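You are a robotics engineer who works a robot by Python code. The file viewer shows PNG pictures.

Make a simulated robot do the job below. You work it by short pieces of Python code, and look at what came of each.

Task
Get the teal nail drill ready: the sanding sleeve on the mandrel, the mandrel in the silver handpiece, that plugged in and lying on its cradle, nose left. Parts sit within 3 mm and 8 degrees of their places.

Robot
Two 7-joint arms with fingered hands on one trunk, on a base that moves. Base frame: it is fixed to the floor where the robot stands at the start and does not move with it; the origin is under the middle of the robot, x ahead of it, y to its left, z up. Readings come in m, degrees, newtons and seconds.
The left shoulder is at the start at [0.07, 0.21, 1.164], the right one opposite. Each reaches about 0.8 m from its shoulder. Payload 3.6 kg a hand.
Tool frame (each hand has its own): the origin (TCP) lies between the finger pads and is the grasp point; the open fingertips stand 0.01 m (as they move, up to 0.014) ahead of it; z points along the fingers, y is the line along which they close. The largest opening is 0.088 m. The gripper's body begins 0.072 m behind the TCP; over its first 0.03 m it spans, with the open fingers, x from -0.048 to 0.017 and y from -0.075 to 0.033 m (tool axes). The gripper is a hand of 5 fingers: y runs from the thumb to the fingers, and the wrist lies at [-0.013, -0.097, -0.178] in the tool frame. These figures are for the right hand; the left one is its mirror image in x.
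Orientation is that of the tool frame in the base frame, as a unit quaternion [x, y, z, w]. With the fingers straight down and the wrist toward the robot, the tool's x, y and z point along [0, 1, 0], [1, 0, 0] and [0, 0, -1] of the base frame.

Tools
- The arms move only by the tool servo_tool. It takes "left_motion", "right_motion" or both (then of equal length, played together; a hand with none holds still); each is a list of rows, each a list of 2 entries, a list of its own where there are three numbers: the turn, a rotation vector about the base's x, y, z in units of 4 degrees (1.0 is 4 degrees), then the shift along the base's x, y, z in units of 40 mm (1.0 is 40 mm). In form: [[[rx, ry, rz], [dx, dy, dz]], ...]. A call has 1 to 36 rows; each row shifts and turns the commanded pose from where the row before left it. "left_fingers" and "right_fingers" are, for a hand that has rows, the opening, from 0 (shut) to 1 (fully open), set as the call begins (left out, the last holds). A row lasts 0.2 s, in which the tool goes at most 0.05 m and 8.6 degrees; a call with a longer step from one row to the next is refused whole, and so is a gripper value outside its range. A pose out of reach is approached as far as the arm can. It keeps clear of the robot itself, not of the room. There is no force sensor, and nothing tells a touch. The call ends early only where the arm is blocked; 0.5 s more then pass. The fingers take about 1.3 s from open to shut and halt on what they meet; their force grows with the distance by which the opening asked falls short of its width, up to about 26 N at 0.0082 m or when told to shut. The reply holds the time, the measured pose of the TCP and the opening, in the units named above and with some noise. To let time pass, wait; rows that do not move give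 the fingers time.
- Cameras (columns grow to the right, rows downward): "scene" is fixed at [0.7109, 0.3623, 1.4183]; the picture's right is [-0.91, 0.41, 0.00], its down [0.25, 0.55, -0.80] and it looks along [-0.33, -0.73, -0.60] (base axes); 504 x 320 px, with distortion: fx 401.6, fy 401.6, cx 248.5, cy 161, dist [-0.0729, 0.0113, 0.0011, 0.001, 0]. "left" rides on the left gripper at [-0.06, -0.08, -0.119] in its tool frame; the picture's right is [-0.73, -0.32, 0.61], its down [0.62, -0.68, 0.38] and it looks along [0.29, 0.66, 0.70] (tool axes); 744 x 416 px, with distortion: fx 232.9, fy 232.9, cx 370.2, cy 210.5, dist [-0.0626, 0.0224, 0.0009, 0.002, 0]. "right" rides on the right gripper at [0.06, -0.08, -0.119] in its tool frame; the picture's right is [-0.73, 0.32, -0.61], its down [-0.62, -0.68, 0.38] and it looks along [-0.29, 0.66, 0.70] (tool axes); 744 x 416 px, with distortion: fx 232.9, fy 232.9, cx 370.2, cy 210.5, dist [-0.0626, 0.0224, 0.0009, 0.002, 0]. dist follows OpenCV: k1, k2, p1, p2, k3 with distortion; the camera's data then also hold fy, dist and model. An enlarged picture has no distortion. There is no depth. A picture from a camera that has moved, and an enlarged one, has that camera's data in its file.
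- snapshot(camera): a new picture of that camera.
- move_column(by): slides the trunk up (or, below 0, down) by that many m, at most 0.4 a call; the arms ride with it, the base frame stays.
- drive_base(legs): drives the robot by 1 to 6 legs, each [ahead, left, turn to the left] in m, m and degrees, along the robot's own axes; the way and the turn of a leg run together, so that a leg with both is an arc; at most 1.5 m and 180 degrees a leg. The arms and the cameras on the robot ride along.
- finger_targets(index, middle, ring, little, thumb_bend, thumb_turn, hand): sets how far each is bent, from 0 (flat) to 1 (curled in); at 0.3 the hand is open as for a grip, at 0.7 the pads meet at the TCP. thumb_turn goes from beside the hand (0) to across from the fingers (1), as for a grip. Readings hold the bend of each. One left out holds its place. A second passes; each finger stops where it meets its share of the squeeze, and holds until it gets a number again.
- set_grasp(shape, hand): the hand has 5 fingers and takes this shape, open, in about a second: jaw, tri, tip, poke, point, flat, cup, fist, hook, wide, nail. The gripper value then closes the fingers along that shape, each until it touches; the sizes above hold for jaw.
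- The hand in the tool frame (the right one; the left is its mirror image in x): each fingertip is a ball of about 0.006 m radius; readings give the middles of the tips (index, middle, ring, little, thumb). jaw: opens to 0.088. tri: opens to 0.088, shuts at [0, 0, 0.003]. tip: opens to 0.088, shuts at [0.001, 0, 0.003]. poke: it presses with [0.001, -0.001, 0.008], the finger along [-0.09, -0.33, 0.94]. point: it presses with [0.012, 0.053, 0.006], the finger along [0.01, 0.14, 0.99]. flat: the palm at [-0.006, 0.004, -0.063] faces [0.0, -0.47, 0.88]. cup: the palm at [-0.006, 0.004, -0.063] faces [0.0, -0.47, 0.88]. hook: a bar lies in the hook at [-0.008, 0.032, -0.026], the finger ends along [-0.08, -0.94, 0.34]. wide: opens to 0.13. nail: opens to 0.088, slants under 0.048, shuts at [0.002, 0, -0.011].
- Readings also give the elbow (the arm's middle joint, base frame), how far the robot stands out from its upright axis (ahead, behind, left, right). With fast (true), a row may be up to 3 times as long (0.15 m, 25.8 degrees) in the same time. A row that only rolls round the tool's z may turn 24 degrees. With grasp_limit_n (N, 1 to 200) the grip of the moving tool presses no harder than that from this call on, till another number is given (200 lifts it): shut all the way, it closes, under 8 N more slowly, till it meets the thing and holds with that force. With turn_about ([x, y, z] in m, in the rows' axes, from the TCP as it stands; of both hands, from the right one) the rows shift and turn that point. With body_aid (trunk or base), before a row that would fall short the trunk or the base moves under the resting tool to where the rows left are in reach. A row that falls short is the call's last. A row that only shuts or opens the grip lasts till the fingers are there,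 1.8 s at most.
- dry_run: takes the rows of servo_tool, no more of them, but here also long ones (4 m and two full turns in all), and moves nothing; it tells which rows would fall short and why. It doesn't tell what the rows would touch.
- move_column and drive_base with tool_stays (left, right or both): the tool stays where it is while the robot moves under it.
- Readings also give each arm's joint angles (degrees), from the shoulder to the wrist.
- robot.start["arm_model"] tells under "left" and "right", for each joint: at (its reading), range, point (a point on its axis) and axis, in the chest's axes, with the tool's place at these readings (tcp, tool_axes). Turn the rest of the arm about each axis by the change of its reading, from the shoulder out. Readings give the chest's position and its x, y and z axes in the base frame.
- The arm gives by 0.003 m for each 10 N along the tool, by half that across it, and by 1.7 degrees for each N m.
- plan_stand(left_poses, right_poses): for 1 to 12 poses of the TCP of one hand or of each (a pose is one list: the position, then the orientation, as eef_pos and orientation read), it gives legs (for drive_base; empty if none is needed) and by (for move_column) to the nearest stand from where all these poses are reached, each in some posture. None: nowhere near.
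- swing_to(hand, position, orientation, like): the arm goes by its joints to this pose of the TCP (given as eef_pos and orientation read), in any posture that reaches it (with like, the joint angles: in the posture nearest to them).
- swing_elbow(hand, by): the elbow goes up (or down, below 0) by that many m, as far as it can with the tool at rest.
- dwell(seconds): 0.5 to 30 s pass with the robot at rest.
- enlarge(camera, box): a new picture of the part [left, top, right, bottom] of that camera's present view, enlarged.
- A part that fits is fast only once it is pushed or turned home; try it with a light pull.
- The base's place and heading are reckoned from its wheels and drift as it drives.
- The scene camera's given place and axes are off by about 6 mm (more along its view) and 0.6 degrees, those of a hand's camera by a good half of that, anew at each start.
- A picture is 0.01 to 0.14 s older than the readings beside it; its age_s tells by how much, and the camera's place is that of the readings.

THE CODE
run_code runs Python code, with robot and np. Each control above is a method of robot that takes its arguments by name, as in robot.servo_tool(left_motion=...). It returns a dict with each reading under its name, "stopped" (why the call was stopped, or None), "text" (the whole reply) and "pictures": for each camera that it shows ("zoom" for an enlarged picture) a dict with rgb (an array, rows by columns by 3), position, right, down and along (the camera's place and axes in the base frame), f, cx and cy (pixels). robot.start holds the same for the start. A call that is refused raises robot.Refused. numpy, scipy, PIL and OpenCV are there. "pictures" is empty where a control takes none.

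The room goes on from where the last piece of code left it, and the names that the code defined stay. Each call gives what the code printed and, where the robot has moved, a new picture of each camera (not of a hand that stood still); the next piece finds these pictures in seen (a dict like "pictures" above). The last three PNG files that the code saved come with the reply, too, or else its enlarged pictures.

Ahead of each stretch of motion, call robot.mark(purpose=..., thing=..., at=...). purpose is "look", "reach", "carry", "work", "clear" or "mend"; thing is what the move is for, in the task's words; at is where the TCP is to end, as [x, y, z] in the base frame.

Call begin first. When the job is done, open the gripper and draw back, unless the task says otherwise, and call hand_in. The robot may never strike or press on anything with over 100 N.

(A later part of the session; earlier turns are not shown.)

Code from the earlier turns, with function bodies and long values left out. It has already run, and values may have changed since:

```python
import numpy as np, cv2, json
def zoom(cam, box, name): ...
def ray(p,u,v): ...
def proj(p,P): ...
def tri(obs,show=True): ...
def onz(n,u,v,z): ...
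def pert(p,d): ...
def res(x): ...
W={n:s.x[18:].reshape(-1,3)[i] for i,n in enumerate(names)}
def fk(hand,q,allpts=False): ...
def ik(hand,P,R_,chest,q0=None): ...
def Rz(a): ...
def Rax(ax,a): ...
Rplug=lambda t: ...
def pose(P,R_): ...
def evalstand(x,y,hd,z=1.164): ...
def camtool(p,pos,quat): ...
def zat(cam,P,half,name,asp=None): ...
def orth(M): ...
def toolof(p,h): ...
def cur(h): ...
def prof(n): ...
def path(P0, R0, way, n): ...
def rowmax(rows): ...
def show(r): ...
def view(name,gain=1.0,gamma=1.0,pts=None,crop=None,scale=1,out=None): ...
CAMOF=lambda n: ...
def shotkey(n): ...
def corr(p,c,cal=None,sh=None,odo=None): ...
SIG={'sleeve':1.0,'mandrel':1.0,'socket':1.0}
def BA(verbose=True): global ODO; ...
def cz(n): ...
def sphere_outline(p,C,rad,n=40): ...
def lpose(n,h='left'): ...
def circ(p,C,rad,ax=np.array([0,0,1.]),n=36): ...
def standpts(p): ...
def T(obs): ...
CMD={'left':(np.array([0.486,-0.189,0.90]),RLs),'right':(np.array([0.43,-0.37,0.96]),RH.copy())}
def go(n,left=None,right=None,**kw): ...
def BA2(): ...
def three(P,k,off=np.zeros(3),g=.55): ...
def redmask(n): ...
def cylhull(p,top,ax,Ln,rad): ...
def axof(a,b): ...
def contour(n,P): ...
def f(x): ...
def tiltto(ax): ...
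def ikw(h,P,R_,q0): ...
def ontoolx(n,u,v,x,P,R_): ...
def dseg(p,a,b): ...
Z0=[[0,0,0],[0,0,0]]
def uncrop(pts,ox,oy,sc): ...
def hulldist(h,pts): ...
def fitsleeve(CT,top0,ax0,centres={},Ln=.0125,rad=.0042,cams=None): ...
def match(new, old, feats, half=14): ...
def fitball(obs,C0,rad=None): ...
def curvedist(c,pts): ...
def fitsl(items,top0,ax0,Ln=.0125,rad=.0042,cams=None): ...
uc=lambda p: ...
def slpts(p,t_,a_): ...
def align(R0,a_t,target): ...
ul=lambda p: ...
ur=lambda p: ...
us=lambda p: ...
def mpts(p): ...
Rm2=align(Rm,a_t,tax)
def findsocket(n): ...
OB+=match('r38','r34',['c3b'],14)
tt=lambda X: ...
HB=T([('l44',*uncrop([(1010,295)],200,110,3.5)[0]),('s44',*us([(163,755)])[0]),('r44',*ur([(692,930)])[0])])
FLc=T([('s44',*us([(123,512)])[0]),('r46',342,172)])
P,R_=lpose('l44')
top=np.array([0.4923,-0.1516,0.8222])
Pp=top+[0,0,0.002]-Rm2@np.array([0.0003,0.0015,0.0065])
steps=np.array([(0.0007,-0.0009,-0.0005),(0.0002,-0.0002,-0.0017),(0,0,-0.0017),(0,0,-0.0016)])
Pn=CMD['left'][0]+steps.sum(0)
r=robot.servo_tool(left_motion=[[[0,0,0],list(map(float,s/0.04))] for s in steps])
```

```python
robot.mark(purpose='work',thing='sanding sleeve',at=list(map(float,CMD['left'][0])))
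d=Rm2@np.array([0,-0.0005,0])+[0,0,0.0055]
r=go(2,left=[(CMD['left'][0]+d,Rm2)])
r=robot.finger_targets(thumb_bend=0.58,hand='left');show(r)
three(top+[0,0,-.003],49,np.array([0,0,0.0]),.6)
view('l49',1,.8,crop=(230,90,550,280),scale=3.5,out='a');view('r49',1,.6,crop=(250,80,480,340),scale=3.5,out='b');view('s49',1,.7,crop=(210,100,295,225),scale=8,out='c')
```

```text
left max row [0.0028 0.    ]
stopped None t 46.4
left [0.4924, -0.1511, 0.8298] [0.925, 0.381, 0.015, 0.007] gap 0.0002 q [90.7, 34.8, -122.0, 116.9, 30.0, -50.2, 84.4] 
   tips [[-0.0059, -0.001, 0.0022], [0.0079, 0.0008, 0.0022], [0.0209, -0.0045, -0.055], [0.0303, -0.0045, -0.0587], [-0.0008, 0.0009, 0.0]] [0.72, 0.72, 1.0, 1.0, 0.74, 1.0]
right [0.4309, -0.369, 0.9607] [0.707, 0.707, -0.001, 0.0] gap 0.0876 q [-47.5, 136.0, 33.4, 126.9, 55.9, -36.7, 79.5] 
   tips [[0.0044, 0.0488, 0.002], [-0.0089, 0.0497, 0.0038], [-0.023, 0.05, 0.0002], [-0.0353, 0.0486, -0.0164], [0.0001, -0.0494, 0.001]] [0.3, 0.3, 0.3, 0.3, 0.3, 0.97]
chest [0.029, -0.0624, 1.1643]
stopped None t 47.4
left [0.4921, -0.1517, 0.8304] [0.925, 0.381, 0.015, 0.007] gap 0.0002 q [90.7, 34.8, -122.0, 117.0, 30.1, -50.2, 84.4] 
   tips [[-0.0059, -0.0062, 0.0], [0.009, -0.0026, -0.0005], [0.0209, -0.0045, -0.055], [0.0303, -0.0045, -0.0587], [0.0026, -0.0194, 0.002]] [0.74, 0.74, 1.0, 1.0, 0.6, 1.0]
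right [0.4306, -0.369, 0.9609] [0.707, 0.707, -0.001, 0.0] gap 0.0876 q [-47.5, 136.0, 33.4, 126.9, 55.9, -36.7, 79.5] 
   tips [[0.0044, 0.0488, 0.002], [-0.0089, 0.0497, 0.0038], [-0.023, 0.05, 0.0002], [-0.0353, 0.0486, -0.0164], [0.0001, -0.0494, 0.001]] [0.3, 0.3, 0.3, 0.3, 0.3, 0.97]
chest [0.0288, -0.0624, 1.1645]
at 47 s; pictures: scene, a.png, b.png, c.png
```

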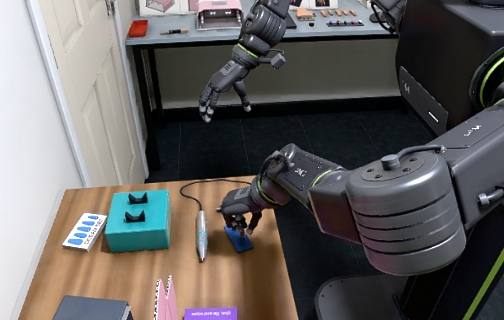

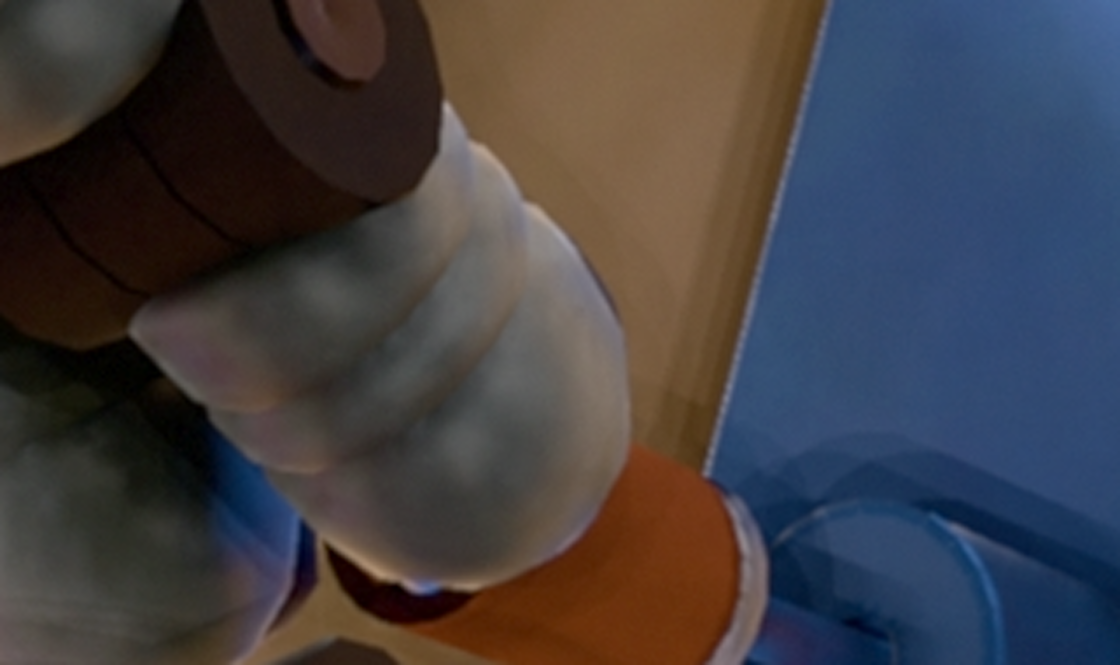

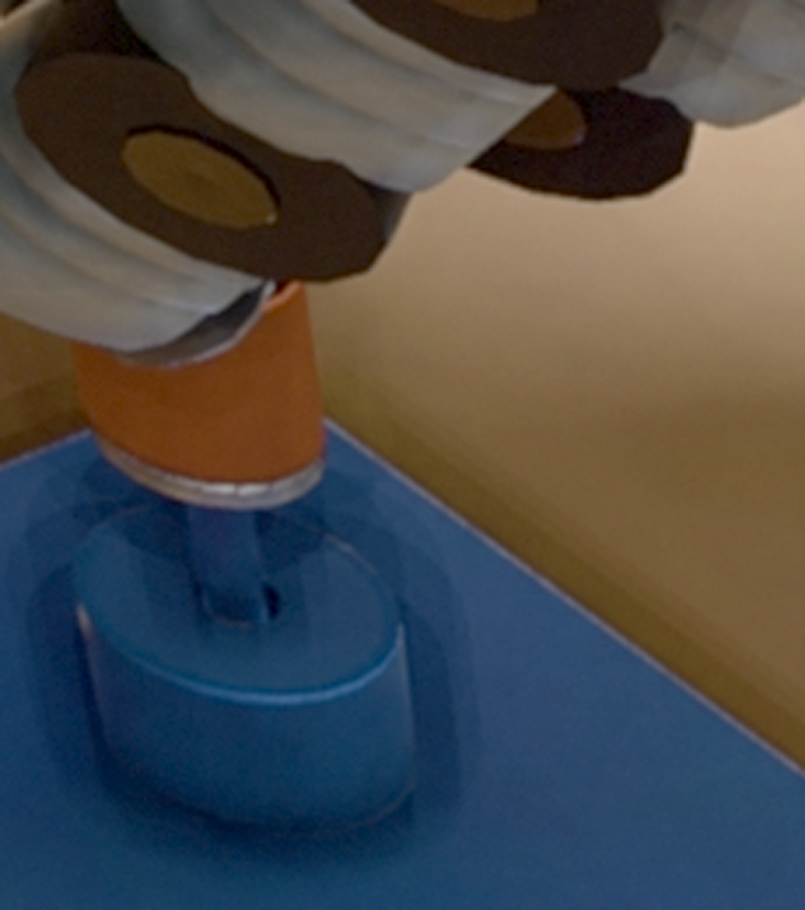

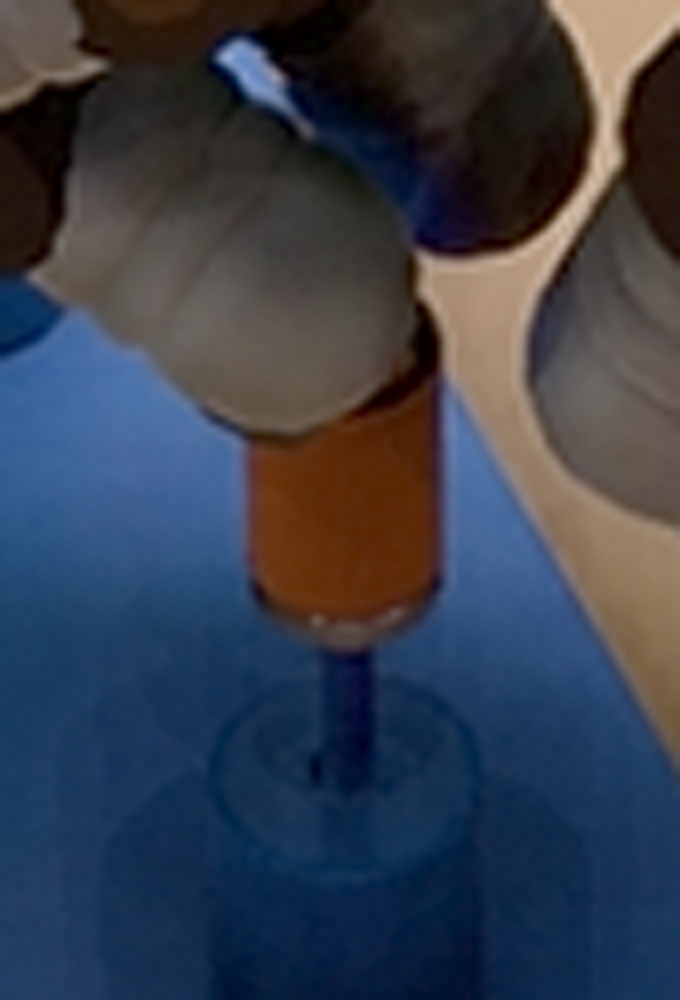

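```python
ul=lambda p:uncrop(p,230,90,3.5);ur=lambda p:uncrop(p,250,80,3.5);us=lambda p:uncrop(p,210,100,8)
OB+=[('l44','hoc',*uncrop([(1010,295)],200,110,3.5)[0]),('s44','hoc',*uncrop([(163,755)],215,100,8)[0]),('s49','hoc',*us([(347,775)])[0]),('r49','hoc',*ur([(240,598)])[0]),('l49','hoc',*ul([(868,655)])[0])]
SIG['hoc']=1.0
zat('left',W['socket']+[-0.02,0,0.0],75,'l50');OB.append(findsocket('l50'))
BA(False);HB=W['hoc']
FLc=T([('s49',*us([(346,559)])[0]),('r49',*ur([(199,422)])[0])]);top=HB+(FLc-HB)*(0.8217-HB[2])/(FLc[2]-HB[2]);print(HB,FLc,top)
P,R_=lpose('l49');print(P,CMD['left'][0],'top in tool',R_.T@(top-P))
Bi=fitball({'l49':ul([(330,540),(400,580),(490,588),(570,545),(620,480),(632,410),(625,335)]),'s49':us([(365,195),(410,240),(470,256),(540,230),(580,170),(595,110)])},P+R_@[-.006,-.006,0],.0057)
Bm=fitball({'l49':ul([(297,510),(295,570),(270,625),(235,660)]),'s49':us([(230,405),(290,436),(350,410),(400,355),(416,280),(395,205)])},P+R_@[.009,-.003,0],.0057)
print('index',R_.T@(Bi[0]-P),Bi[2],'middle',R_.T@(Bm[0]-P),Bm[2]);print('V centre - top',(Bi[0]+Bm[0])/2-top)
```

```text
socket l50 [318.5604 237.2449] [321.2194 238.6459] 637
[ 0.4909 -0.1484  0.8085] res mm [np.float64(0.1), np.float64(0.1)]
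[ 0.4912 -0.1485  0.7948] [ 0.4909 -0.1484  0.8085] [ 0.4906 -0.1482  0.8217]
[ 0.4922 -0.1514  0.8309] [ 0.4914 -0.1515  0.8306] top in tool [ 0.0009 -0.0036  0.0091]
index [-0.005  -0.0064 -0.0002] 0.20762292045311345 middle [ 0.0073 -0.0029 -0.0004] 0.1813613018725684
V centre - top [-0.0008  0.0009  0.0094]
at 47 s; pictures: l50.png
```

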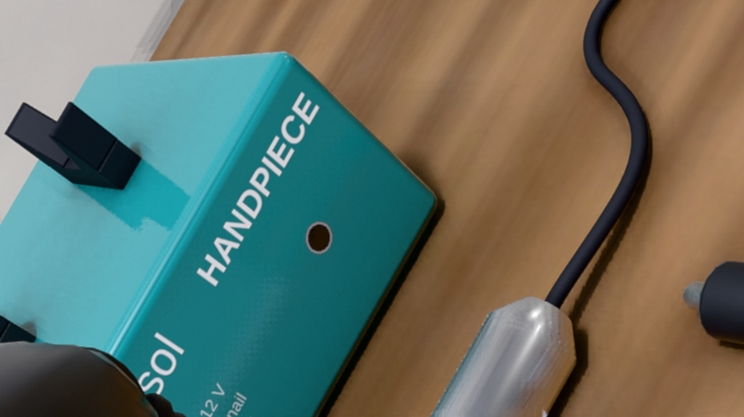

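```python
steps=np.array([(0.0007,-0.0008,-0.0015),(0.0001,-0.0001,-0.002),(0,0,-0.002),(0,0,-0.002)])
Pn=CMD['left'][0]+steps.sum(0)
robot.mark(purpose='work',thing='sanding sleeve',at=list(map(float,Pn)))
r=robot.servo_tool(left_motion=[[[0,0,0],list(map(float,s/0.04))] for s in steps]);show(r);CMD['left']=(Pn,Rm2);print(Pn,cur('left')[0])
three(top+[0,0,-.003],51,np.array([0,0,0.0]),.6)
view('l51',1,.8,crop=(230,110,550,300),scale=3.5,out='a');view('r51',1,.6,crop=(250,80,480,340),scale=3.5,out='b');view('s51',1,.7,crop=(210,100,295,225),scale=8,out='c')
```

```text
stopped None t 48.7
left [0.4922, -0.1526, 0.8263] [0.924, 0.381, 0.014, 0.008] gap 0.0 q [89.7, 34.1, -122.5, 115.8, 28.7, -49.6, 85.4] 
   tips [[-0.0042, -0.0097, -0.0014], [0.0065, -0.0044, -0.002], [0.0209, -0.0045, -0.055], [0.0303, -0.0045, -0.0587], [0.0035, -0.0202, 0.0015]] [0.76, 0.74, 1.0, 1.0, 0.6, 1.0]
right [0.4304, -0.3691, 0.9609] [0.707, 0.707, 0.0, 0.001] gap 0.0876 q [-48.4, 135.9, 33.6, 126.7, 54.8, -36.8, 80.1] 
   tips [[0.0044, 0.0488, 0.002], [-0.0089, 0.0497, 0.0038], [-0.023, 0.05, 0.0002], [-0.0353, 0.0486, -0.0164], [0.0001, -0.0494, 0.001]] [0.3, 0.3, 0.3, 0.3, 0.3, 0.97]
chest [0.0267, -0.0641, 1.1682]
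[ 0.4922 -0.1524  0.8231] [ 0.4921 -0.1529  0.8255]
at 49 s; pictures: scene, left, a.png, b.png, c.png
```

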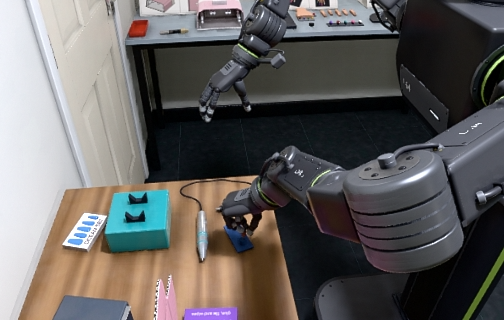

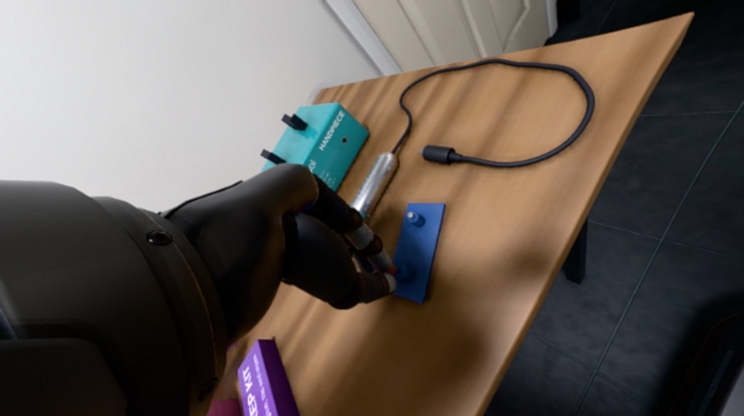

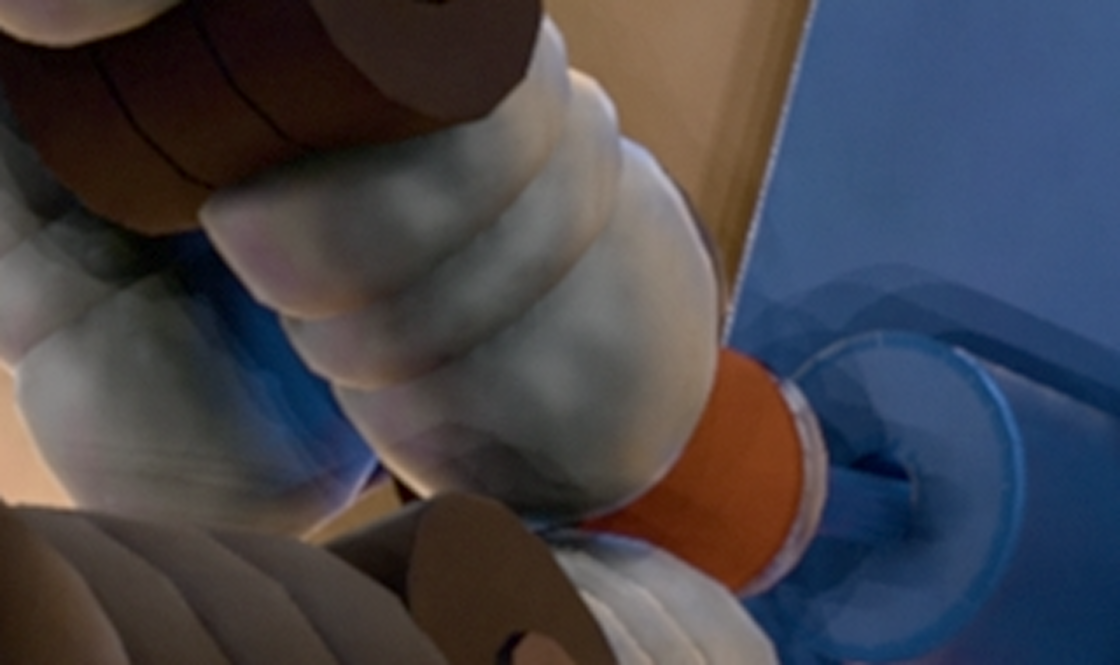

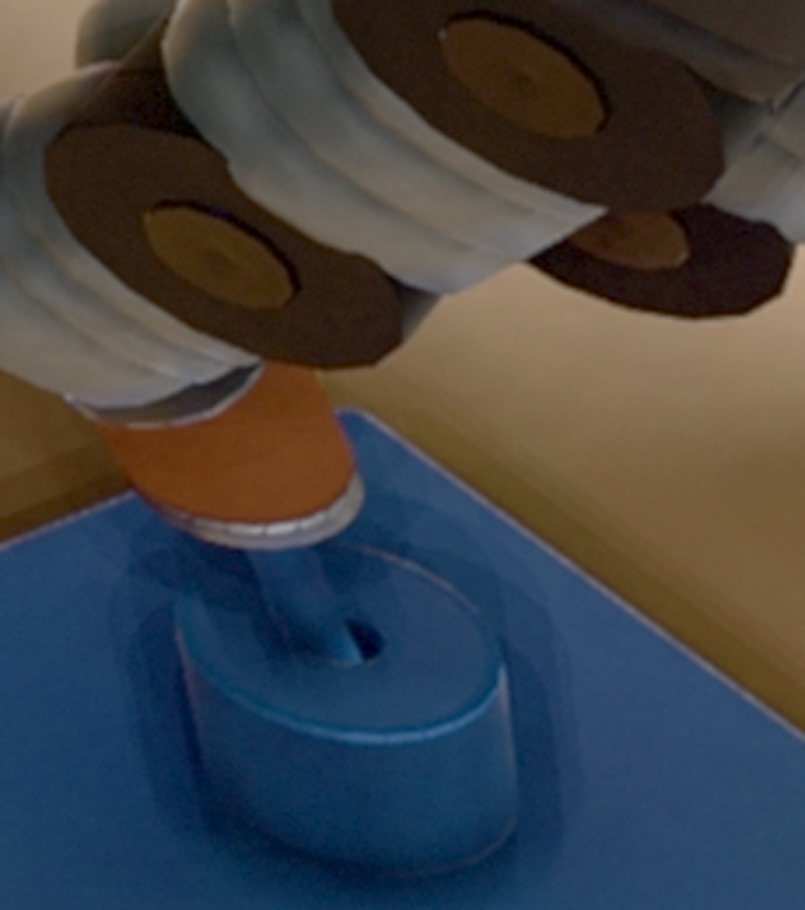

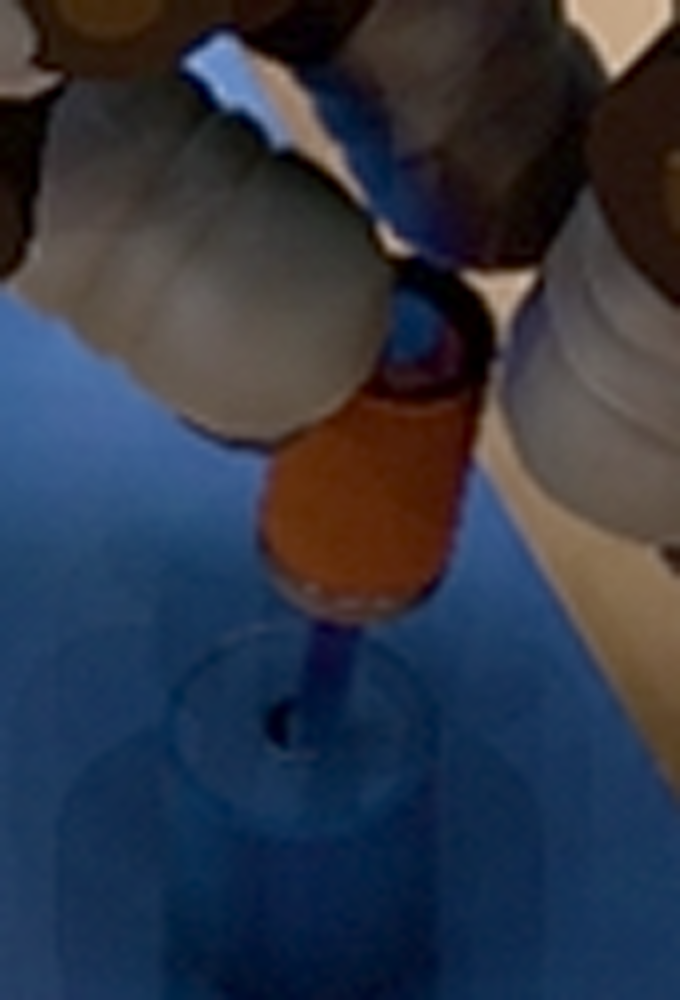

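```python
robot.mark(purpose='reach',thing='sanding sleeve',at=list(map(float,CMD['left'][0]+[0,0,0.011])))
r=go(3,left=[(CMD['left'][0]+[0,0,0.011],Rm2)])
r=robot.servo_tool(left_motion=[Z0],left_fingers=0.22,grasp_limit_n=4);show(r)
three(top+[0,0,-.003],52,np.array([0,0,0.0]),.6)
view('l52',1,.8,crop=(230,110,550,300),scale=3.5,out='a');view('r52',1,.6,crop=(250,80,480,340),scale=3.5,out='b');view('s52',1,.7,crop=(210,100,295,225),scale=8,out='c')
```

```text
left max row [0.0037 0.    ]
stopped None t 49.9
left [0.4929, -0.152, 0.8353] [0.924, 0.381, 0.016, 0.007] gap 0.0004 q [90.8, 34.6, -122.2, 116.8, 30.0, -50.0, 84.7] 
   tips [[-0.005, -0.0073, -0.0002], [0.0082, -0.0027, -0.0011], [0.0209, -0.0045, -0.055], [0.0303, -0.0045, -0.0587], [0.0035, -0.0202, 0.0015]] [0.74, 0.74, 1.0, 1.0, 0.6, 1.0]
right [0.4306, -0.369, 0.961] [0.707, 0.707, 0.0, 0.001] gap 0.0876 q [-48.3, 135.9, 33.6, 126.9, 54.8, -36.9, 80.1] 
   tips [[0.0044, 0.0488, 0.002], [-0.0089, 0.0497, 0.0038], [-0.023, 0.05, 0.0002], [-0.0353, 0.0486, -0.0164], [0.0001, -0.0494, 0.001]] [0.3, 0.3, 0.3, 0.3, 0.3, 0.97]
chest [0.0279, -0.0634, 1.1678]
stopped None t 50.8
left [0.493, -0.1518, 0.8356] [0.924, 0.381, 0.016, 0.007] gap 0.0195 q [90.8, 34.6, -122.2, 116.8, 30.0, -50.0, 84.7] 
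   tips [[-0.0064, 0.0162, 0.003], [0.0077, 0.0148, 0.0031], [0.0208, -0.0058, -0.0471], [0.0297, -0.0068, -0.0521], [0.0, -0.0162, 0.0023]] [0.61, 0.61, 0.96, 0.97, 0.61, 1.0]
right [0.4306, -0.369, 0.9609] [0.707, 0.707, -0.001, 0.0] gap 0.0876 q [-48.3, 135.9, 33.6, 126.9, 54.8, -36.9, 80.1] 
   tips [[0.0044, 0.0488, 0.002], [-0.0089, 0.0497, 0.0038], [-0.023, 0.05, 0.0002], [-0.0353, 0.0486, -0.0164], [0.0001, -0.0494, 0.001]] [0.3, 0.3, 0.3, 0.3, 0.3, 0.97]
chest [0.0279, -0.0634, 1.1679]
at 51 s; pictures: scene, left, a.png, b.png, c.png
```

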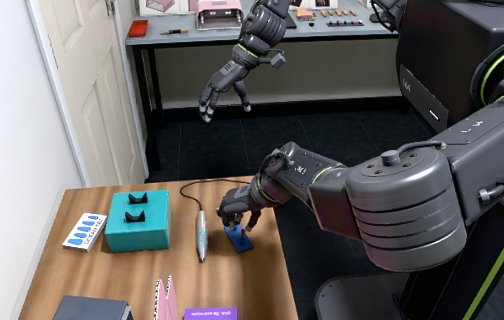

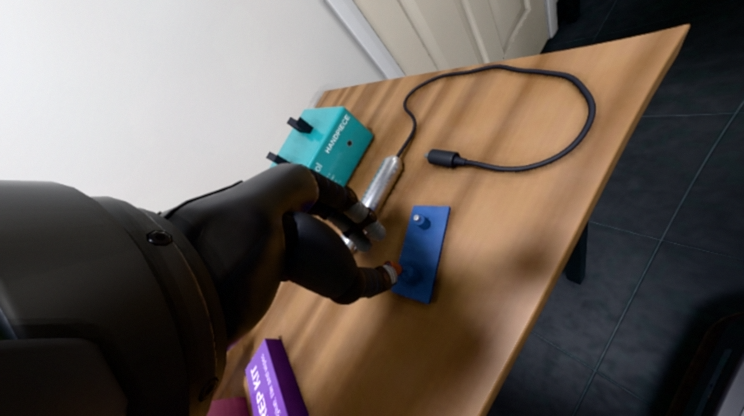

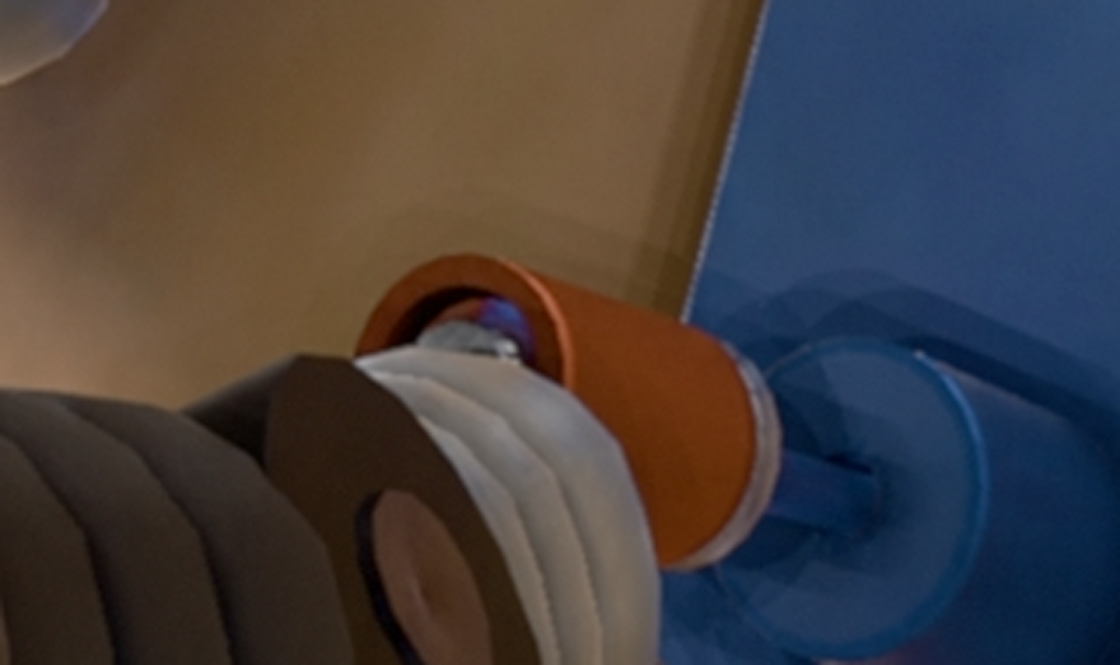

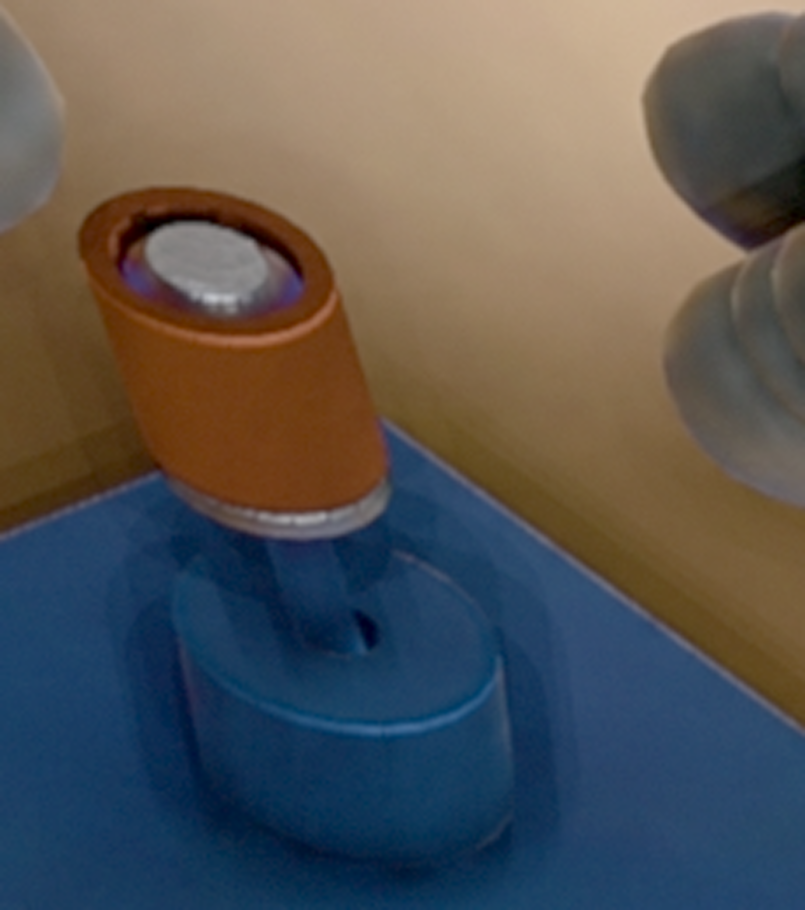

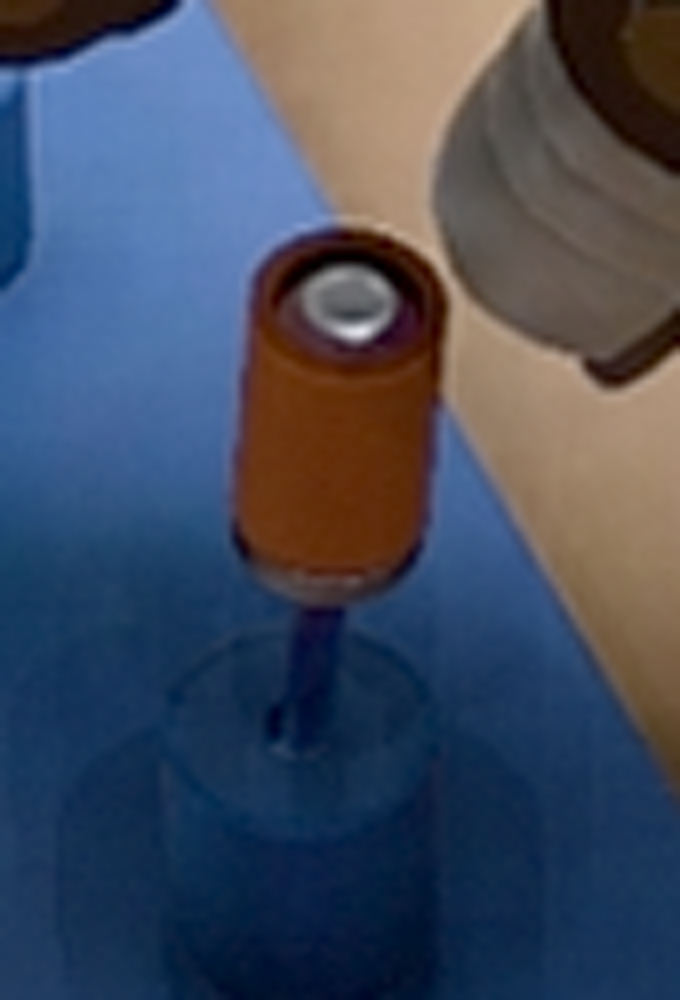

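```python
OB+=[('s52','hod',*us([(300,730)])[0]),('r52','hod',*ur([(336,634)])[0]),('l52','hod',*uncrop([(848,500)],230,110,3.5)[0])];SIG['hod']=1.0
zat('left',W['socket']+[-0.02,0,0.0],75,'l53');OB.append(findsocket('l53'))
BA(False);HB=W['hod'];MT=T([('s52',*us([(349,298)])[0]),('r52',*ur([(207,256)])[0])])
P,R_=lpose('l52');print(HB,MT,P,CMD['left'][0])
CMD['left']=(P.copy(),Rm2)
mid=np.array([*(HB[:2]*0.75+MT[:2]*0.25),0.8150])
Pq=mid-Rm2@np.array([0.0008,0.002,0.003]);print(Pq)
robot.mark(purpose='reach',thing='sanding sleeve',at=list(map(float,Pq)))
r=go(5,left=[(Pq+[0,0,0.013],Rm2),(Pq,Rm2)])
r=robot.servo_tool(left_motion=[Z0],left_fingers=0.035,grasp_limit_n=4);show(r)
top=np.array([*HB[:2],0.8217])
three(top+[0,0,-.003],54,np.array([0,0,0.0]),.6)
view('l54',1,.8,crop=(230,110,550,300),scale=3.5,out='a');view('r54',1,.6,crop=(250,80,480,340),scale=3.5,out='b');view('s54',1,.7,crop=(210,100,295,225),scale=8,out='c')
```

```text
socket l53 [318.4767 237.8339] [319.4101 236.216 ] 602
[ 0.4893 -0.1468  0.8226] res mm [np.float64(0.0), np.float64(0.0)]
[ 0.4913 -0.1481  0.7948] [ 0.4893 -0.1468  0.8226] [ 0.4924 -0.1517  0.8341] [ 0.4922 -0.1524  0.8341]
[ 0.4887 -0.1469  0.8179]
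left max row [0.0057 0.    ]
stopped None t 52.3
left [0.4892, -0.1484, 0.8193] [0.924, 0.381, 0.014, 0.007] gap 0.0196 q [88.1, 35.1, -122.4, 116.3, 26.8, -50.0, 85.5] 
   tips [[-0.0064, 0.0162, 0.003], [0.0077, 0.0148, 0.0031], [0.0208, -0.0058, -0.0471], [0.0297, -0.0068, -0.0521], [0.0, -0.0162, 0.0023]] [0.61, 0.61, 0.95, 0.96, 0.61, 1.0]
right [0.4306, -0.3689, 0.9609] [0.707, 0.707, 0.0, 0.001] gap 0.0876 q [-48.3, 135.9, 33.6, 126.9, 54.8, -36.9, 80.1] 
   tips [[0.0044, 0.0488, 0.002], [-0.0089, 0.0497, 0.0038], [-0.023, 0.05, 0.0002], [-0.0353, 0.0486, -0.0164], [0.0001, -0.0494, 0.001]] [0.3, 0.3, 0.3, 0.3, 0.3, 0.97]
chest [0.0279, -0.0633, 1.1679]
stopped None t 54.0
left [0.4891, -0.1489, 0.8192] [0.924, 0.381, 0.015, 0.007] gap 0.0029 q [88.1, 35.0, -122.3, 116.3, 26.8, -50.1, 85.5] 
   tips [[-0.006, 0.0059, 0.0024], [0.0066, 0.0063, 0.0034], [0.0214, -0.0052, -0.0519], [0.0311, -0.0061, -0.0554], [0.0, -0.0076, 0.002]] [0.7, 0.7, 0.99, 1.0, 0.68, 1.0]
right [0.4307, -0.369, 0.9609] [0.707, 0.707, -0.001, 0.0] gap 0.0876 q [-48.3, 135.9, 33.6, 126.9, 54.8, -36.9, 80.1] 
   tips [[0.0044, 0.0488, 0.002], [-0.0089, 0.0497, 0.0038], [-0.023, 0.05, 0.0002], [-0.0353, 0.0486, -0.0164], [0.0001, -0.0494, 0.001]] [0.3, 0.3, 0.3, 0.3, 0.3, 0.97]
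chest [0.0279, -0.0634, 1.1679]
at 54 s; pictures: scene, left, a.png, b.png, c.png
```

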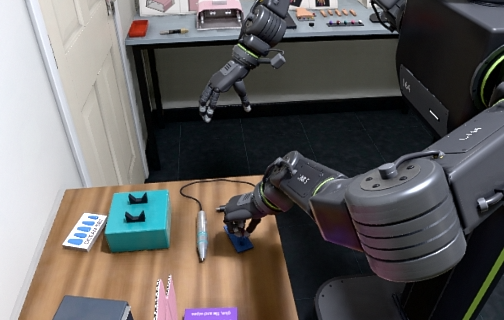

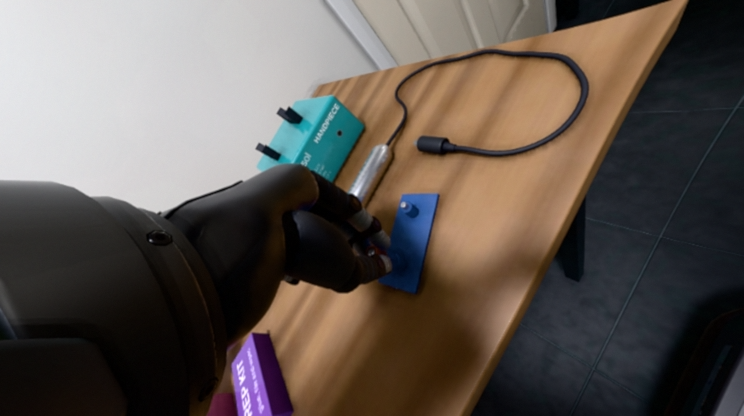

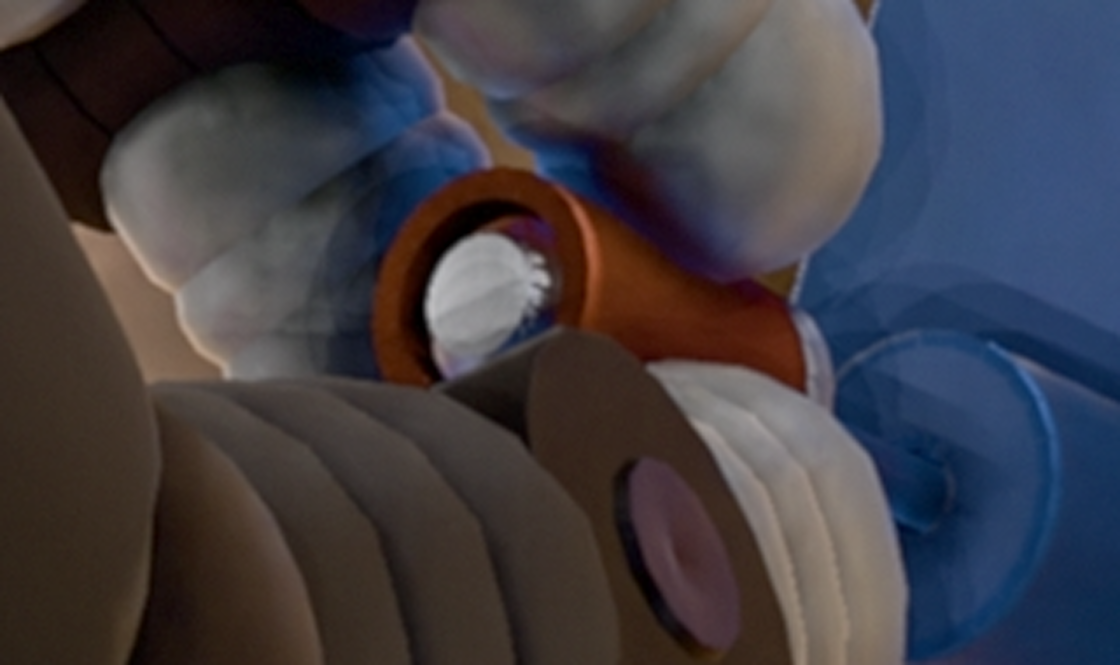

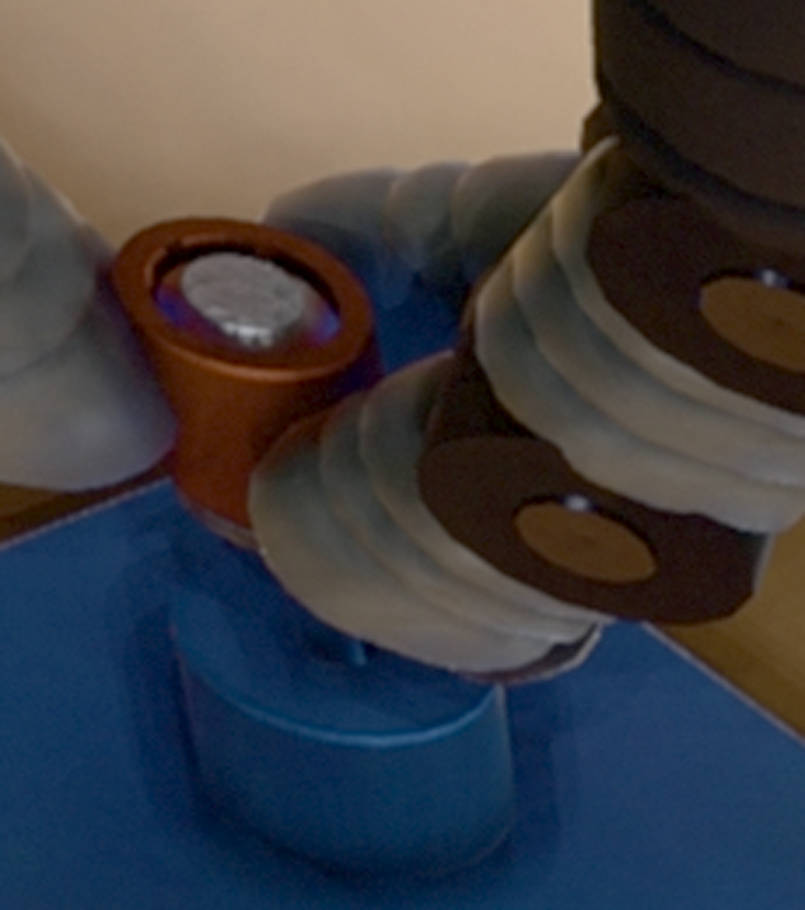

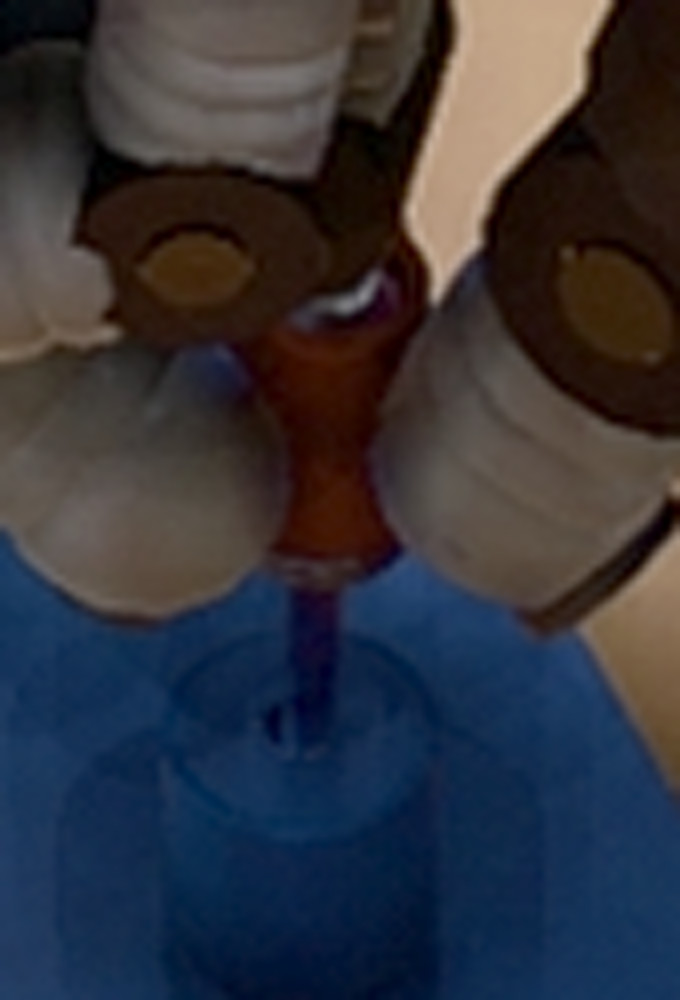

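```python
Pn=CMD['left'][0]+[0.0003,-0.0003,0.006]
robot.mark(purpose='carry',thing='mandrel',at=list(map(float,Pn)))
r=go(3,left=[(Pn,Rm2)])
three(top+[0,0,-.003],55,np.array([0,0,0.0]),.6)
view('l55',1,.8,crop=(200,110,520,300),scale=3.5,out='a');view('r55',1,.6,crop=(250,60,480,320),scale=3.5,out='b');view('s55',1,.7,crop=(210,100,295,225),scale=8,out='c')
```

```text
left max row [0.002 0.   ]
stopped None t 55.3
left [0.4897, -0.1474, 0.824] [0.925, 0.381, 0.014, 0.007] gap 0.0012 q [88.9, 35.3, -122.1, 116.9, 27.7, -50.3, 85.0] 
   tips [[-0.0082, 0.0058, 0.0033], [0.0081, 0.0064, 0.0032], [0.0209, -0.005, -0.0491], [0.031, -0.0069, -0.0542], [0.0003, -0.0092, 0.0033]] [0.69, 0.69, 0.97, 0.98, 0.69, 1.0]
right [0.4307, -0.369, 0.9609] [0.707, 0.707, -0.001, 0.0] gap 0.0876 q [-48.3, 135.9, 33.6, 126.8, 54.8, -36.9, 80.1] 
   tips [[0.0044, 0.0488, 0.002], [-0.0089, 0.0497, 0.0038], [-0.023, 0.05, 0.0002], [-0.0353, 0.0486, -0.0164], [0.0001, -0.0494, 0.001]] [0.3, 0.3, 0.3, 0.3, 0.3, 0.97]
chest [0.028, -0.0634, 1.1679]
at 55 s; pictures: scene, left, a.png, b.png, c.png
```

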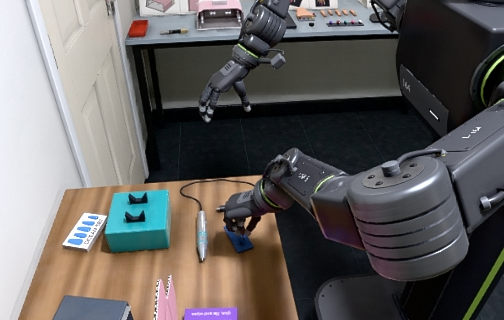

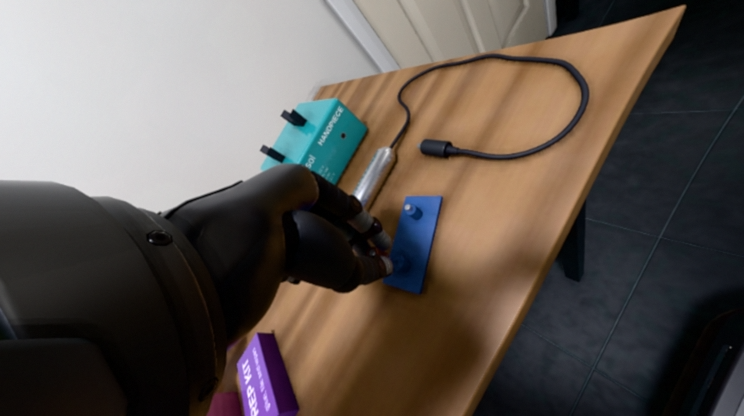

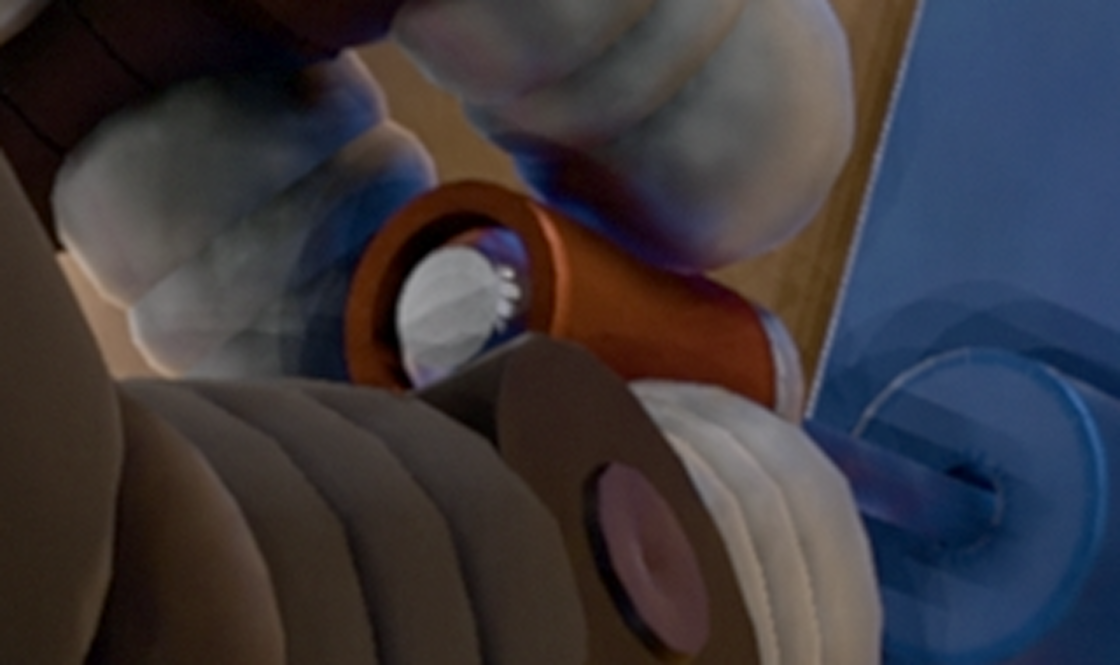

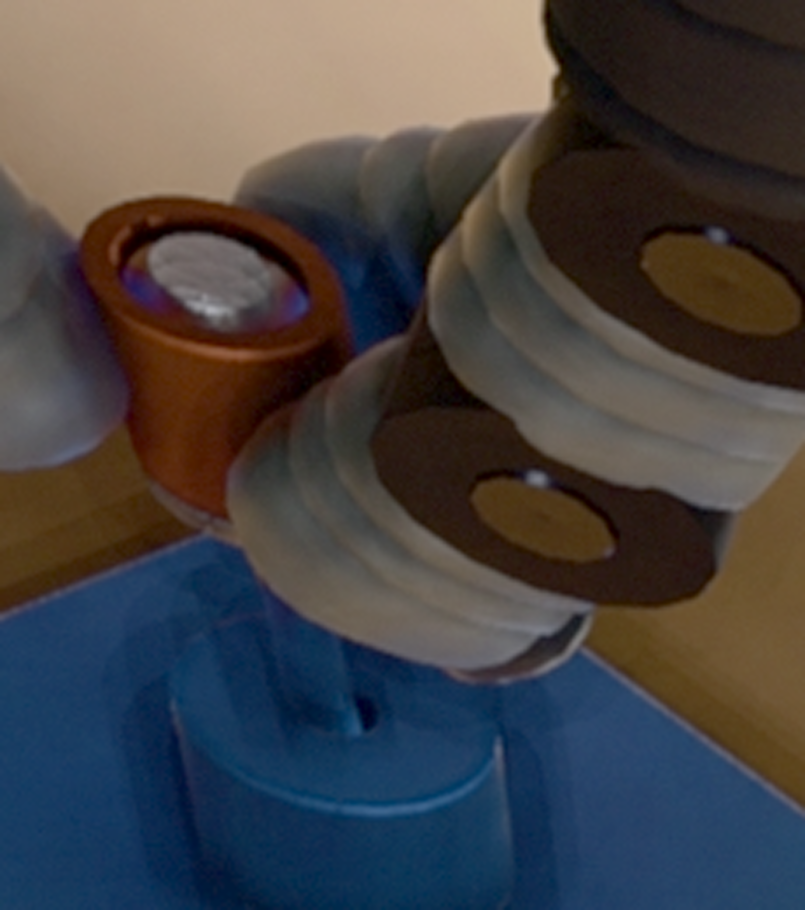

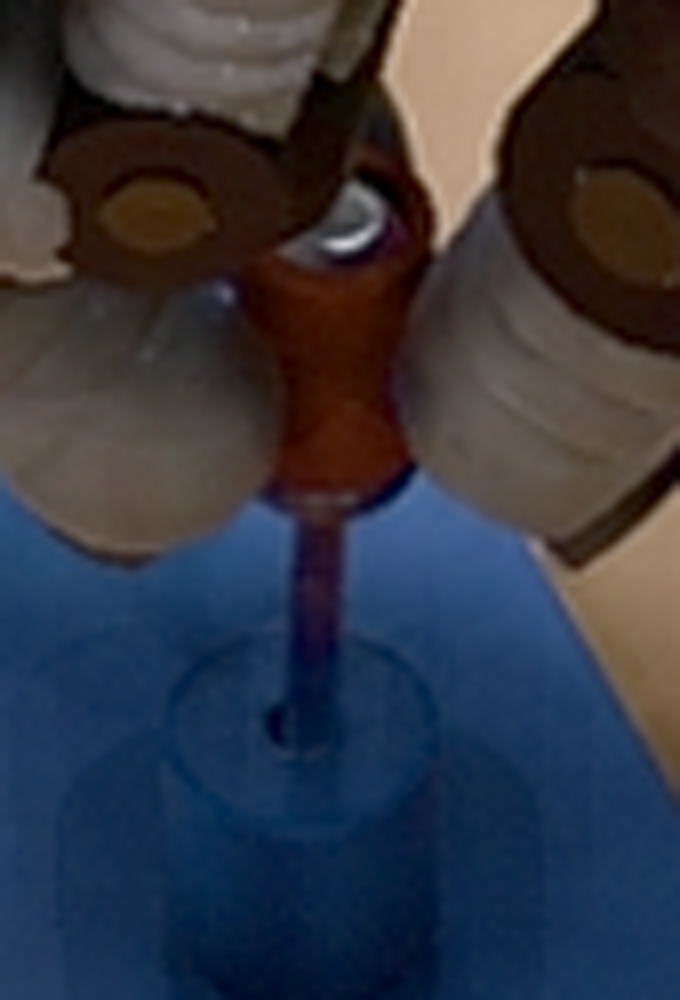

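```python
Pn=CMD['left'][0]+[0.0005,-0.0005,0.013]
robot.mark(purpose='carry',thing='mandrel',at=list(map(float,Pn)))
r=go(4,left=[(Pn,Rm2)])
three(top+[0,0,.000],56,np.array([0,0,0.0]),.6)
view('l56',1,.8,crop=(120,80,570,340),scale=2.5,out='a');view('r56',1,.6,crop=(230,10,480,320),scale=3.2,out='b');view('s56',1,.7,crop=(210,85,295,225),scale=7,out='c')
```

```text
left max row [0.0049 0.    ]
stopped None t 56.6
left [0.4893, -0.1476, 0.8379] [0.925, 0.381, 0.014, 0.007] gap 0.0011 q [90.8, 35.4, -122.3, 117.9, 29.5, -50.4, 84.8] 
   tips [[-0.0082, 0.0058, 0.0033], [0.0081, 0.0064, 0.0032], [0.0209, -0.0051, -0.0477], [0.03, -0.0068, -0.0517], [0.0003, -0.0092, 0.0033]] [0.69, 0.69, 0.96, 0.97, 0.69, 1.0]
right [0.4306, -0.369, 0.9608] [0.707, 0.707, -0.001, 0.0] gap 0.0876 q [-48.7, 135.9, 33.7, 126.8, 54.3, -36.9, 80.4] 
   tips [[0.0044, 0.0488, 0.002], [-0.0089, 0.0497, 0.0038], [-0.023, 0.05, 0.0002], [-0.0353, 0.0486, -0.0164], [0.0001, -0.0494, 0.001]] [0.3, 0.3, 0.3, 0.3, 0.3, 0.97]
chest [0.0286, -0.0637, 1.17]
at 57 s; pictures: scene, left, a.png, b.png, c.png
```

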